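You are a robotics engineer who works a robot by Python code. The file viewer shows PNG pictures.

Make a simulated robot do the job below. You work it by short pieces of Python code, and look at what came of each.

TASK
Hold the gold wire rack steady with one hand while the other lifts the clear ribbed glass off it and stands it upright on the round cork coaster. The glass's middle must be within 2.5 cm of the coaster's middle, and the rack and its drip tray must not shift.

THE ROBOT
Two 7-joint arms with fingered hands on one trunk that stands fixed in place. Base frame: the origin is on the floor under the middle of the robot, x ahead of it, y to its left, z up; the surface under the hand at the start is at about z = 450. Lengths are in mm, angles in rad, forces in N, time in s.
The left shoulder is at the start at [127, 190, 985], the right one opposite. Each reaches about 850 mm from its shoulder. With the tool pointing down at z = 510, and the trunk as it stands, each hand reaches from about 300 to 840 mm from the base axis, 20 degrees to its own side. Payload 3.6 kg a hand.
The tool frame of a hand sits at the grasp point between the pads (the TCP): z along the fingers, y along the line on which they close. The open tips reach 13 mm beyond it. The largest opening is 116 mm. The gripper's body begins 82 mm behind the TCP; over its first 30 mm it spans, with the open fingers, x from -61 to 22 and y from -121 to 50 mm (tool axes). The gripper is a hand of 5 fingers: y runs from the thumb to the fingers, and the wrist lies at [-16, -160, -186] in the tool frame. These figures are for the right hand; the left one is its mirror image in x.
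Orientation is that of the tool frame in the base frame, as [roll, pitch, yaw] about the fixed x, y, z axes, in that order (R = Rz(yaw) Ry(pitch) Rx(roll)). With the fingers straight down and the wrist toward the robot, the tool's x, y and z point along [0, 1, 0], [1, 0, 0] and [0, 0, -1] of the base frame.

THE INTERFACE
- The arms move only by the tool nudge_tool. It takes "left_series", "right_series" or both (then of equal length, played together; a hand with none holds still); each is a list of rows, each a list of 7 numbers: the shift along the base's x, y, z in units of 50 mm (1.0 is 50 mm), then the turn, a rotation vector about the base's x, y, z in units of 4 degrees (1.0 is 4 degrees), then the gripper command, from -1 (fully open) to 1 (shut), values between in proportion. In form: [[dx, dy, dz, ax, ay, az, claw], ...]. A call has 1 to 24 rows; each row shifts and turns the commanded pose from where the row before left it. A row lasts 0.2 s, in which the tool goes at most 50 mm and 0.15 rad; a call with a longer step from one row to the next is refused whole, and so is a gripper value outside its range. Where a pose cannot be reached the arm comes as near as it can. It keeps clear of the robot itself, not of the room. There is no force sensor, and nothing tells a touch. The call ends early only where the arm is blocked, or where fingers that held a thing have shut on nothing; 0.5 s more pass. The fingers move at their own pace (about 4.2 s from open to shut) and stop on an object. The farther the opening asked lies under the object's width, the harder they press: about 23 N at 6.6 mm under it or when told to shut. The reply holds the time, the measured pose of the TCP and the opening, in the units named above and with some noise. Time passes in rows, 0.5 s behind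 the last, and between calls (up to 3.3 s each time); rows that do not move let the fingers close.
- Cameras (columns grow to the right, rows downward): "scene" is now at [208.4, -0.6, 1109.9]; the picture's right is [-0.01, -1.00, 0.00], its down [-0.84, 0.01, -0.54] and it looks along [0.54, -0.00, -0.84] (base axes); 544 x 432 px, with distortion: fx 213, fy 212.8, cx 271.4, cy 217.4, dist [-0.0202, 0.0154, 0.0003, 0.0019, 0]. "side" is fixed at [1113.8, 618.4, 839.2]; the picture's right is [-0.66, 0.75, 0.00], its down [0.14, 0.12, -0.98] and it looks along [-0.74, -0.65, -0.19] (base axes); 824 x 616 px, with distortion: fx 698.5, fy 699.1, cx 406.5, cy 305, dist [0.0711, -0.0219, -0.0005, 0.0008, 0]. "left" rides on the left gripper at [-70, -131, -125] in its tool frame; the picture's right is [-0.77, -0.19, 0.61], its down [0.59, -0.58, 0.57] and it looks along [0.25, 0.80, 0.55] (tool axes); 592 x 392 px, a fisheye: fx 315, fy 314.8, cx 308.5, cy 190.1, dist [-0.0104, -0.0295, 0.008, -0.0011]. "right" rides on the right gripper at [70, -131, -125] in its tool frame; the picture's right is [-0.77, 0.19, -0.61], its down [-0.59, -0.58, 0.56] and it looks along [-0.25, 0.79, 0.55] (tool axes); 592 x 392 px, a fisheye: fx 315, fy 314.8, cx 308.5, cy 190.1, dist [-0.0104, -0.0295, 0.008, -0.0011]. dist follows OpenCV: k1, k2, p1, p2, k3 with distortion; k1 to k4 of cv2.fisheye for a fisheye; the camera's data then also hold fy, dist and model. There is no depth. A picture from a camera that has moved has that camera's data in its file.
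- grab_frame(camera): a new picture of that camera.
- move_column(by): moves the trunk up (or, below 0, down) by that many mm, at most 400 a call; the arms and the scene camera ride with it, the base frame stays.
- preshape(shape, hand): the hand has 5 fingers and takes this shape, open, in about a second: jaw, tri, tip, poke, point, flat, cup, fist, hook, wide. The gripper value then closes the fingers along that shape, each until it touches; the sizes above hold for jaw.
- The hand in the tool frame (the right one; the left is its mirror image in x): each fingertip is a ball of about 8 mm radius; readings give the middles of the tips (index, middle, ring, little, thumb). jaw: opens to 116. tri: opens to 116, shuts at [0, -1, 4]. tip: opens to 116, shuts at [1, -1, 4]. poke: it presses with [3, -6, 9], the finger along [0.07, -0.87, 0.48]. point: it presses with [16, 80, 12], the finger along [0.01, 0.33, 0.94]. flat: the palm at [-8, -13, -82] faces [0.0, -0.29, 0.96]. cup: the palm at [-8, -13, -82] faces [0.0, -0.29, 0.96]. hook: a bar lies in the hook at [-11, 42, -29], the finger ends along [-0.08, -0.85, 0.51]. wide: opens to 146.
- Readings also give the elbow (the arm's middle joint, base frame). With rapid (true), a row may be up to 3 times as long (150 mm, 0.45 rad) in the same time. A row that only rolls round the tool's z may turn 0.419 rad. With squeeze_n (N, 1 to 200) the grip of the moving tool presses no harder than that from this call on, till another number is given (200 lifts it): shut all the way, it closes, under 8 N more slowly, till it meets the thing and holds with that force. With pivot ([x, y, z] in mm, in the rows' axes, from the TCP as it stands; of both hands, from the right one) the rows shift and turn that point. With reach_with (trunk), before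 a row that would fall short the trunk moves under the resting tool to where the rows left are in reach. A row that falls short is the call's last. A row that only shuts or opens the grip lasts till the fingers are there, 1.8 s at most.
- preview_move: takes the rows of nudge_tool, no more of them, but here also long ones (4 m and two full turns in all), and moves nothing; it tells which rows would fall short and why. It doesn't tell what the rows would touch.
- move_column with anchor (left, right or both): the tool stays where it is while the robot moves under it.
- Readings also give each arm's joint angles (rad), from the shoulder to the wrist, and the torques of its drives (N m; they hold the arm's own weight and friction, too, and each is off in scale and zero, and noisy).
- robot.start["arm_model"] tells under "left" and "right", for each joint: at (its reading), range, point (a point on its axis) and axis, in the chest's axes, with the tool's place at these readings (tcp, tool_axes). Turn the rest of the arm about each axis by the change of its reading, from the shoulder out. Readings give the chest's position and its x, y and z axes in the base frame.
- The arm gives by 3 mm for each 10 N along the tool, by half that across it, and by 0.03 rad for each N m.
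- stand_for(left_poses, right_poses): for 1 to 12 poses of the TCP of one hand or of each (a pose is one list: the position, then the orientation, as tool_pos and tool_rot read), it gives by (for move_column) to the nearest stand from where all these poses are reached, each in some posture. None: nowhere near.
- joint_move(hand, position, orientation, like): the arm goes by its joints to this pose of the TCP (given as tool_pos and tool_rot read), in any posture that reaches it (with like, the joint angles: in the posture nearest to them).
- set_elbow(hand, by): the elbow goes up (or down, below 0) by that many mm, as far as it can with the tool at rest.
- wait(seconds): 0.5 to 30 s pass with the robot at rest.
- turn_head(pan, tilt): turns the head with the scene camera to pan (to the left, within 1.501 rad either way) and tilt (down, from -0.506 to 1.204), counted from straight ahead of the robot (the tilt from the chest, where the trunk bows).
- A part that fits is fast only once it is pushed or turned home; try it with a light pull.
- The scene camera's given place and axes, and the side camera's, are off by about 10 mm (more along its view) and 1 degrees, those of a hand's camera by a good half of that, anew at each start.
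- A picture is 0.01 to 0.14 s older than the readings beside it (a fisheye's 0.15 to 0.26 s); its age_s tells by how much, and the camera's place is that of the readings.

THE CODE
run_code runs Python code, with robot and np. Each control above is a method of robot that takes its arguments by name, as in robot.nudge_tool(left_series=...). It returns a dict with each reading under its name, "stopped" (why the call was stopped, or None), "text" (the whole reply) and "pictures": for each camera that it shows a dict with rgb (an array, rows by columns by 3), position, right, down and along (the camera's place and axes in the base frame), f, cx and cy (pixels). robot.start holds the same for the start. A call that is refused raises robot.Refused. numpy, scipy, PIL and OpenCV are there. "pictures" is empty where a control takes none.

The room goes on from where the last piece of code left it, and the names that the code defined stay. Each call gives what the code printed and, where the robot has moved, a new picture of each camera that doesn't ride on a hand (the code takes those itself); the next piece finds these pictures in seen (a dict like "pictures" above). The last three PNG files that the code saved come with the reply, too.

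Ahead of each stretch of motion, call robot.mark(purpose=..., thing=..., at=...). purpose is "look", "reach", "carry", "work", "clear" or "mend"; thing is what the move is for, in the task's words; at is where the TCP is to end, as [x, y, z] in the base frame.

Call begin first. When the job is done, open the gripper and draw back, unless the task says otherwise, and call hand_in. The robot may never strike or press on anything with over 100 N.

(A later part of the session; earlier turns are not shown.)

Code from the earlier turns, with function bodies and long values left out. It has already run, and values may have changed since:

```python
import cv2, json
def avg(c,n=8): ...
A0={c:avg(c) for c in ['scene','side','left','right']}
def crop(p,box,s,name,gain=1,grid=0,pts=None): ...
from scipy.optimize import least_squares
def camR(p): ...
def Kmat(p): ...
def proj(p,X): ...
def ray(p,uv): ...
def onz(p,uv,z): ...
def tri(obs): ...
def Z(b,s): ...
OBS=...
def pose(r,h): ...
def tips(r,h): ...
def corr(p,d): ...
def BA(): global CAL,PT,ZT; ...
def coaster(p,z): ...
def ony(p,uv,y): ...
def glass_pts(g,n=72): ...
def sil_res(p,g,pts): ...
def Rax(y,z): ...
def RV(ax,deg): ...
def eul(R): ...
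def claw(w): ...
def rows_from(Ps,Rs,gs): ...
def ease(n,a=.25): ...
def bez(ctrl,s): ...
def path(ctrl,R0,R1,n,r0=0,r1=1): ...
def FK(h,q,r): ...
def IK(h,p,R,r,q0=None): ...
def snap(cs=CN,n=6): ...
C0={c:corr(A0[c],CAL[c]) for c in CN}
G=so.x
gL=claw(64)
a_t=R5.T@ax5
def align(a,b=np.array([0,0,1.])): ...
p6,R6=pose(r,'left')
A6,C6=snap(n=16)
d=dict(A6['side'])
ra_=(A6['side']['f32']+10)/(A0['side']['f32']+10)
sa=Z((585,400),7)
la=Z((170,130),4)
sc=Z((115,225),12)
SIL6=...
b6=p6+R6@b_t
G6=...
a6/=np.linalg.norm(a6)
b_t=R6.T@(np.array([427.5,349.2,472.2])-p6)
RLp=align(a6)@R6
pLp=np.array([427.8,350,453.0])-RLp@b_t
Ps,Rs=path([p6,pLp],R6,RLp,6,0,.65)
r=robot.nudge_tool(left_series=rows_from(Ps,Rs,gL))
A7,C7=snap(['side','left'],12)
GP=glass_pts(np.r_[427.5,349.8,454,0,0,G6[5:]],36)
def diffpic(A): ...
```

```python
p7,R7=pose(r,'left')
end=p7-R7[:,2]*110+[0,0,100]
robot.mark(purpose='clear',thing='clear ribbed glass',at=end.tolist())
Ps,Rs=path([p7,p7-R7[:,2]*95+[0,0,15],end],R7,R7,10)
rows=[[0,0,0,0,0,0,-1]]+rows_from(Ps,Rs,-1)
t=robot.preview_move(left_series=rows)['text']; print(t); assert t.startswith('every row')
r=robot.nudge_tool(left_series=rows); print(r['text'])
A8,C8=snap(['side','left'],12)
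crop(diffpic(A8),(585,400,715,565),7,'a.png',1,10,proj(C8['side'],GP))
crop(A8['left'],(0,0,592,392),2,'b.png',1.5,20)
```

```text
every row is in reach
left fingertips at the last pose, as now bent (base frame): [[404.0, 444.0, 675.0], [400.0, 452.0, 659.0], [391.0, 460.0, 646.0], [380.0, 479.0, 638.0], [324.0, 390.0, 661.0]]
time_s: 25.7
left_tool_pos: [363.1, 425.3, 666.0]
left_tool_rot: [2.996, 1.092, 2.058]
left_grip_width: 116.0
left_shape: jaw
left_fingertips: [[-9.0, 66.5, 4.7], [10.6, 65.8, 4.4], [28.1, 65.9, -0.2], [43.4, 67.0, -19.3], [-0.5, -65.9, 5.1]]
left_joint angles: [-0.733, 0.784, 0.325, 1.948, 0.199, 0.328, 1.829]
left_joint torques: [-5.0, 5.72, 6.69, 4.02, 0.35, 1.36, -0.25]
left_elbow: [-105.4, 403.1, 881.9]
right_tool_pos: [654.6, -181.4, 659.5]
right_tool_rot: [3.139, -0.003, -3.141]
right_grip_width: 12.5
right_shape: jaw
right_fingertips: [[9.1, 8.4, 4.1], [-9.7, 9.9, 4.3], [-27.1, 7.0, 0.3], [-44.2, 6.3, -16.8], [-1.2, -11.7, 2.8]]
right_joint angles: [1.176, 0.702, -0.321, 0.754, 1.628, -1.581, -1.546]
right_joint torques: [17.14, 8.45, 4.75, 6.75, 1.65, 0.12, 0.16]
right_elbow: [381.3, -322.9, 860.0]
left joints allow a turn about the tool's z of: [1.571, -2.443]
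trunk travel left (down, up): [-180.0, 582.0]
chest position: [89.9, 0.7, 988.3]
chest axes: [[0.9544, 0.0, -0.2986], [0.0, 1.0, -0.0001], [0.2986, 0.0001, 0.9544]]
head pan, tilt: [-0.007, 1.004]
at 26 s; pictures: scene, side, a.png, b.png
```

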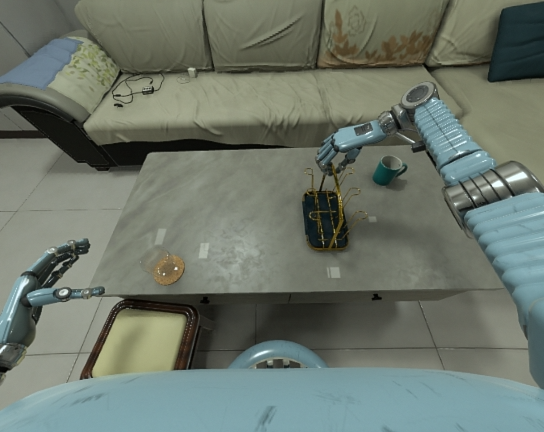

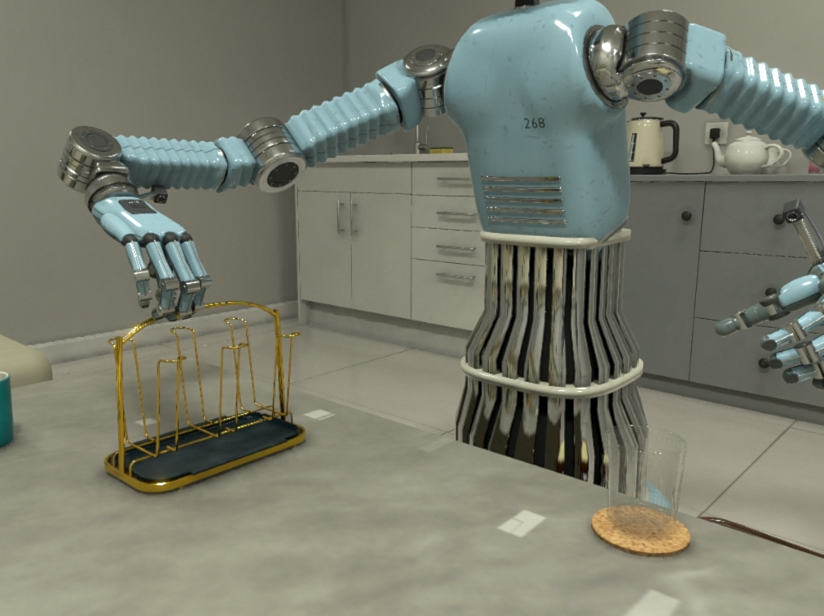

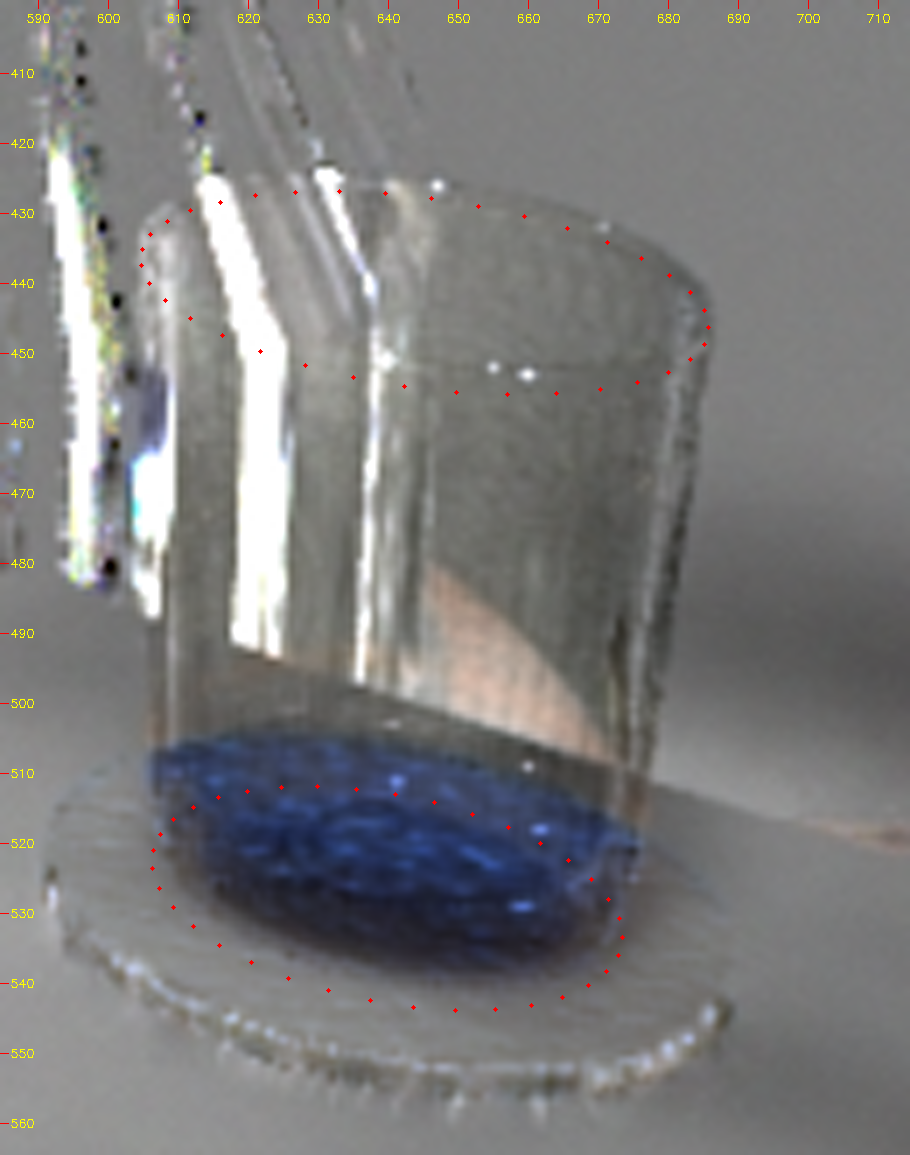

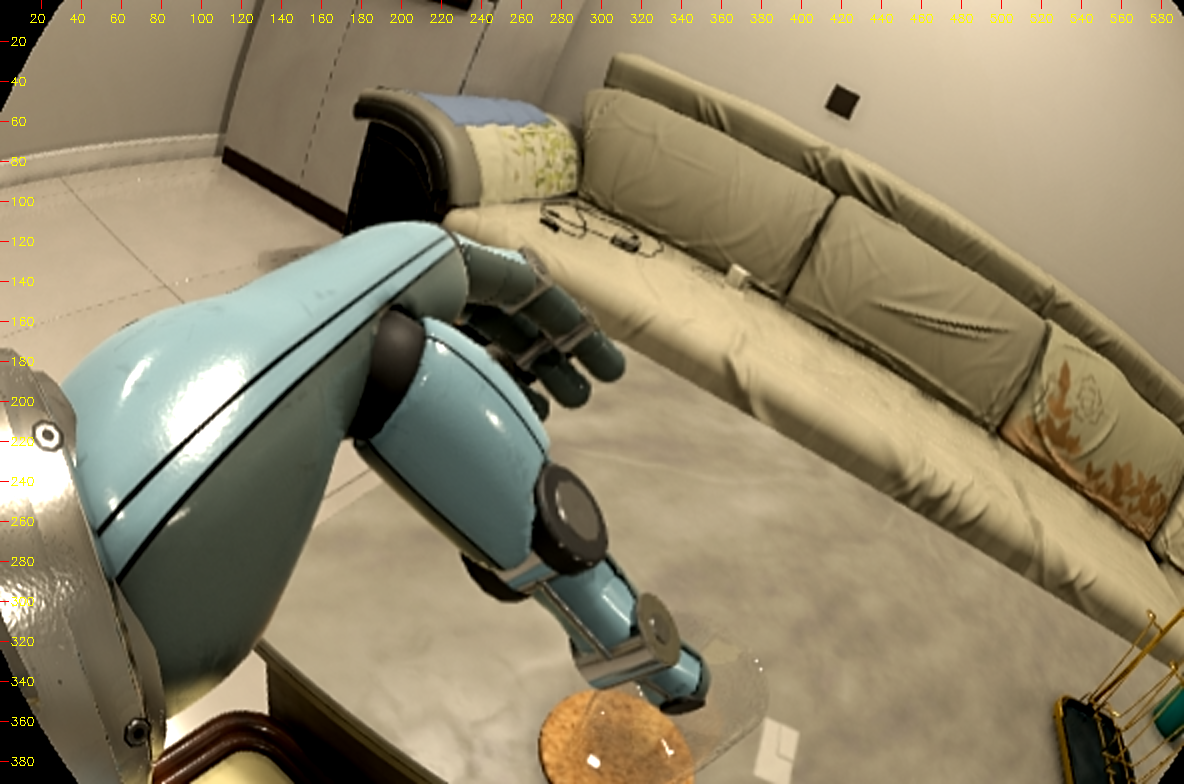

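```python
p,R=pose(r,'right')
end=p+[-45,-30,140]
robot.mark(purpose='clear',thing='gold wire rack',at=end.tolist())
Ps,Rs=path([p,p+[0,0,90],end],R,R,9)
rows=[[0,0,0,0,0,0,claw(42)]]+rows_from(Ps,Rs,-1)
t=robot.preview_move(right_series=rows)['text']; print(t); assert t.startswith('every row')
r=robot.nudge_tool(right_series=rows); print(r['text'])
A9,C9=snap(['side','scene'],10)
crop(diffpic(A9),(90,280,330,505),4,'a.png',1,20)
crop(A9['scene'],(125,230,200,295),12,'b.png',2,10,proj(C9['scene'],GP))
g0=cv2.cvtColor(A0['side']['rgb'],cv2.COLOR_RGB2GRAY); g9=cv2.cvtColor(A9['side']['rgb'],cv2.COLOR_RGB2GRAY)
q=np.float32([[120,340],[110,465],[160,487],[300,435],[193,474],[286,439],[595,530]]).reshape(-1,1,2)
q2,_,_=cv2.calcOpticalFlowPyrLK(g0,g9,q,None,winSize=(21,21),maxLevel=1); print((q2-q)[:,0])
```

```text
every row is in reach
right fingertips at the last pose, as now bent (base frame): [[600.0, -201.0, 794.0], [619.0, -200.0, 794.0], [636.0, -203.0, 798.0], [653.0, -203.0, 815.0], [610.0, -223.0, 795.0]]
time_s: 29.5
left_tool_pos: [363.1, 425.3, 665.8]
left_tool_rot: [2.996, 1.093, 2.06]
left_grip_width: 116.0
left_shape: jaw
left_fingertips: [[-9.0, 66.5, 4.7], [10.6, 65.8, 4.4], [28.1, 65.9, -0.2], [43.4, 67.0, -19.3], [-0.5, -65.9, 5.1]]
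left_joint angles: [-0.731, 0.782, 0.321, 1.944, 0.199, 0.33, 1.827]
left_joint torques: [-5.61, 5.65, 6.96, 4.36, 0.34, 1.29, -0.24]
left_elbow: [-104.0, 401.4, 882.5]
right_tool_pos: [609.9, -210.9, 798.2]
right_tool_rot: [3.139, -0.003, -3.141]
right_grip_width: 115.0
right_shape: jaw
right_fingertips: [[8.8, 66.6, 4.8], [-8.5, 65.5, 4.7], [-27.8, 67.1, 0.3], [-44.5, 66.0, -20.6], [-0.1, -65.6, 4.3]]
right_joint angles: [1.126, 0.932, -0.199, 1.196, 1.782, -1.735, -1.183]
right_joint torques: [15.18, 9.01, 5.77, 4.6, 1.3, 0.42, 0.2]
right_elbow: [350.3, -385.0, 892.0]
right joints allow a turn about the tool's z of: [2.094, -0.349]
trunk travel left (down, up): [-180.0, 582.0]
chest position: [90.1, -0.4, 989.3]
chest axes: [[0.9546, 0.0, -0.2979], [0.0, 1.0, -0.0001], [0.2979, 0.0001, 0.9546]]
head pan, tilt: [-0.007, 1.004]
[[-0.817 -0.535]
 [-0.647 -0.915]
 [-1.644 -0.85 ]
 [-0.251  0.023]
 [-1.981 -0.525]
 [-0.518  0.025]
 [ 0.375  0.519]]
at 30 s; pictures: scene, side, a.png, b.png
```

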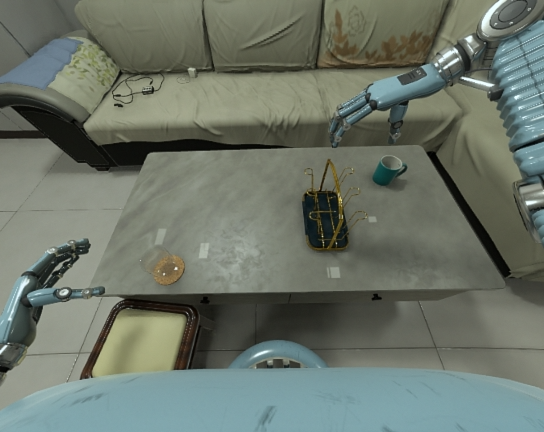

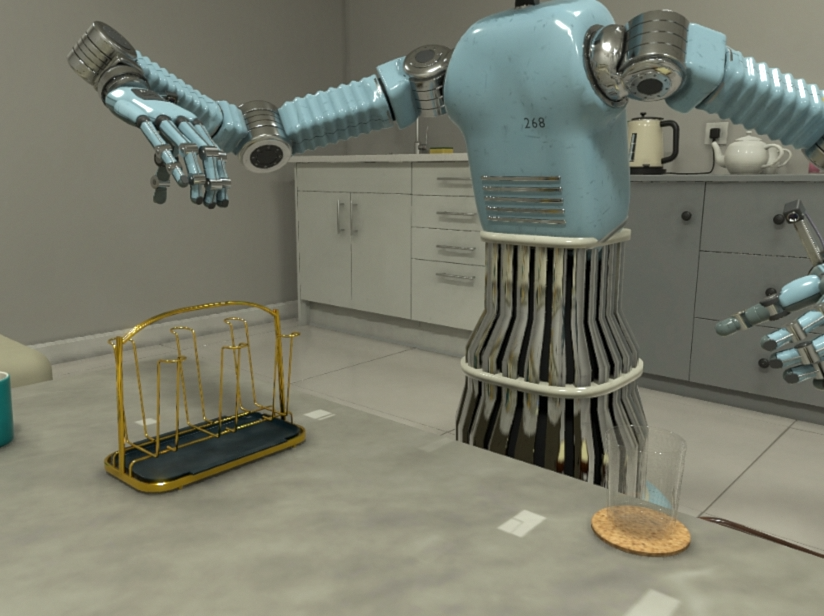

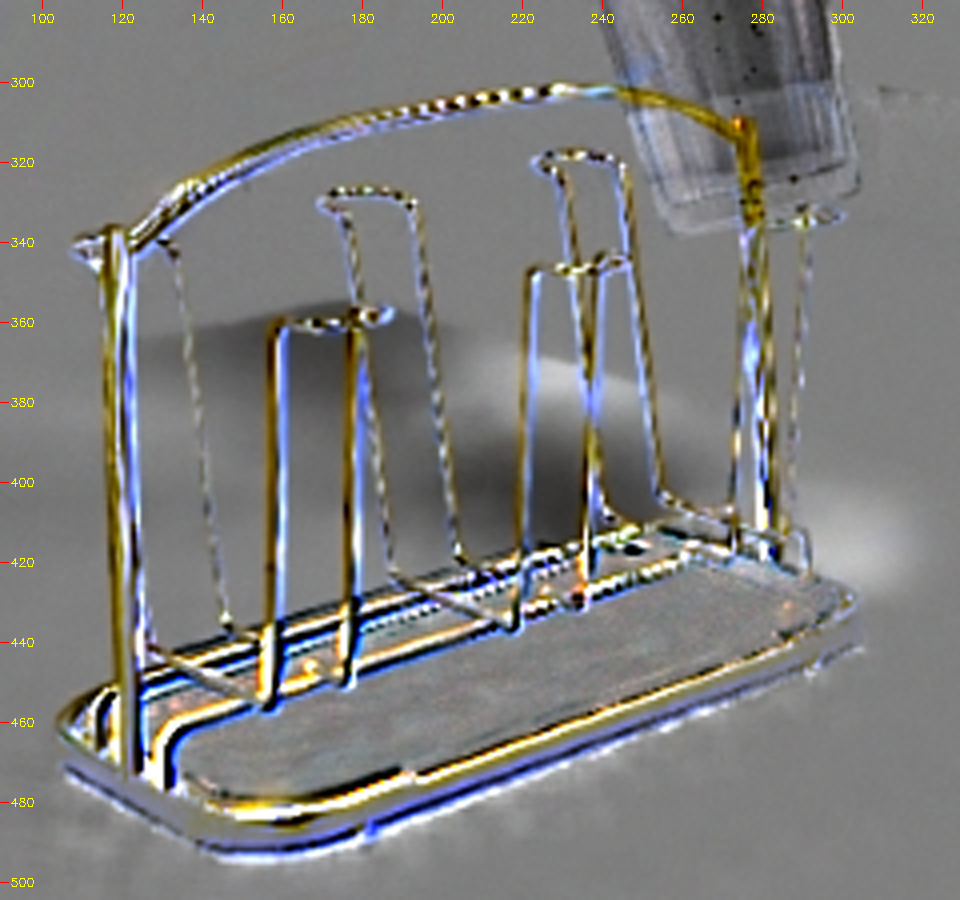

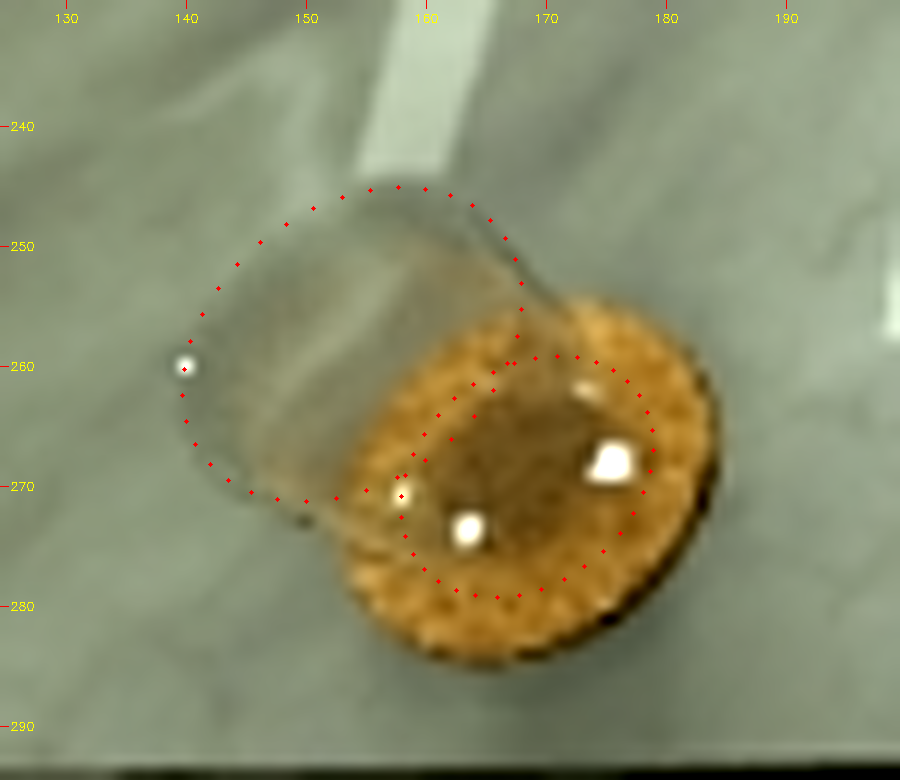

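Request:
hand_in()

```text
Handed in.
```

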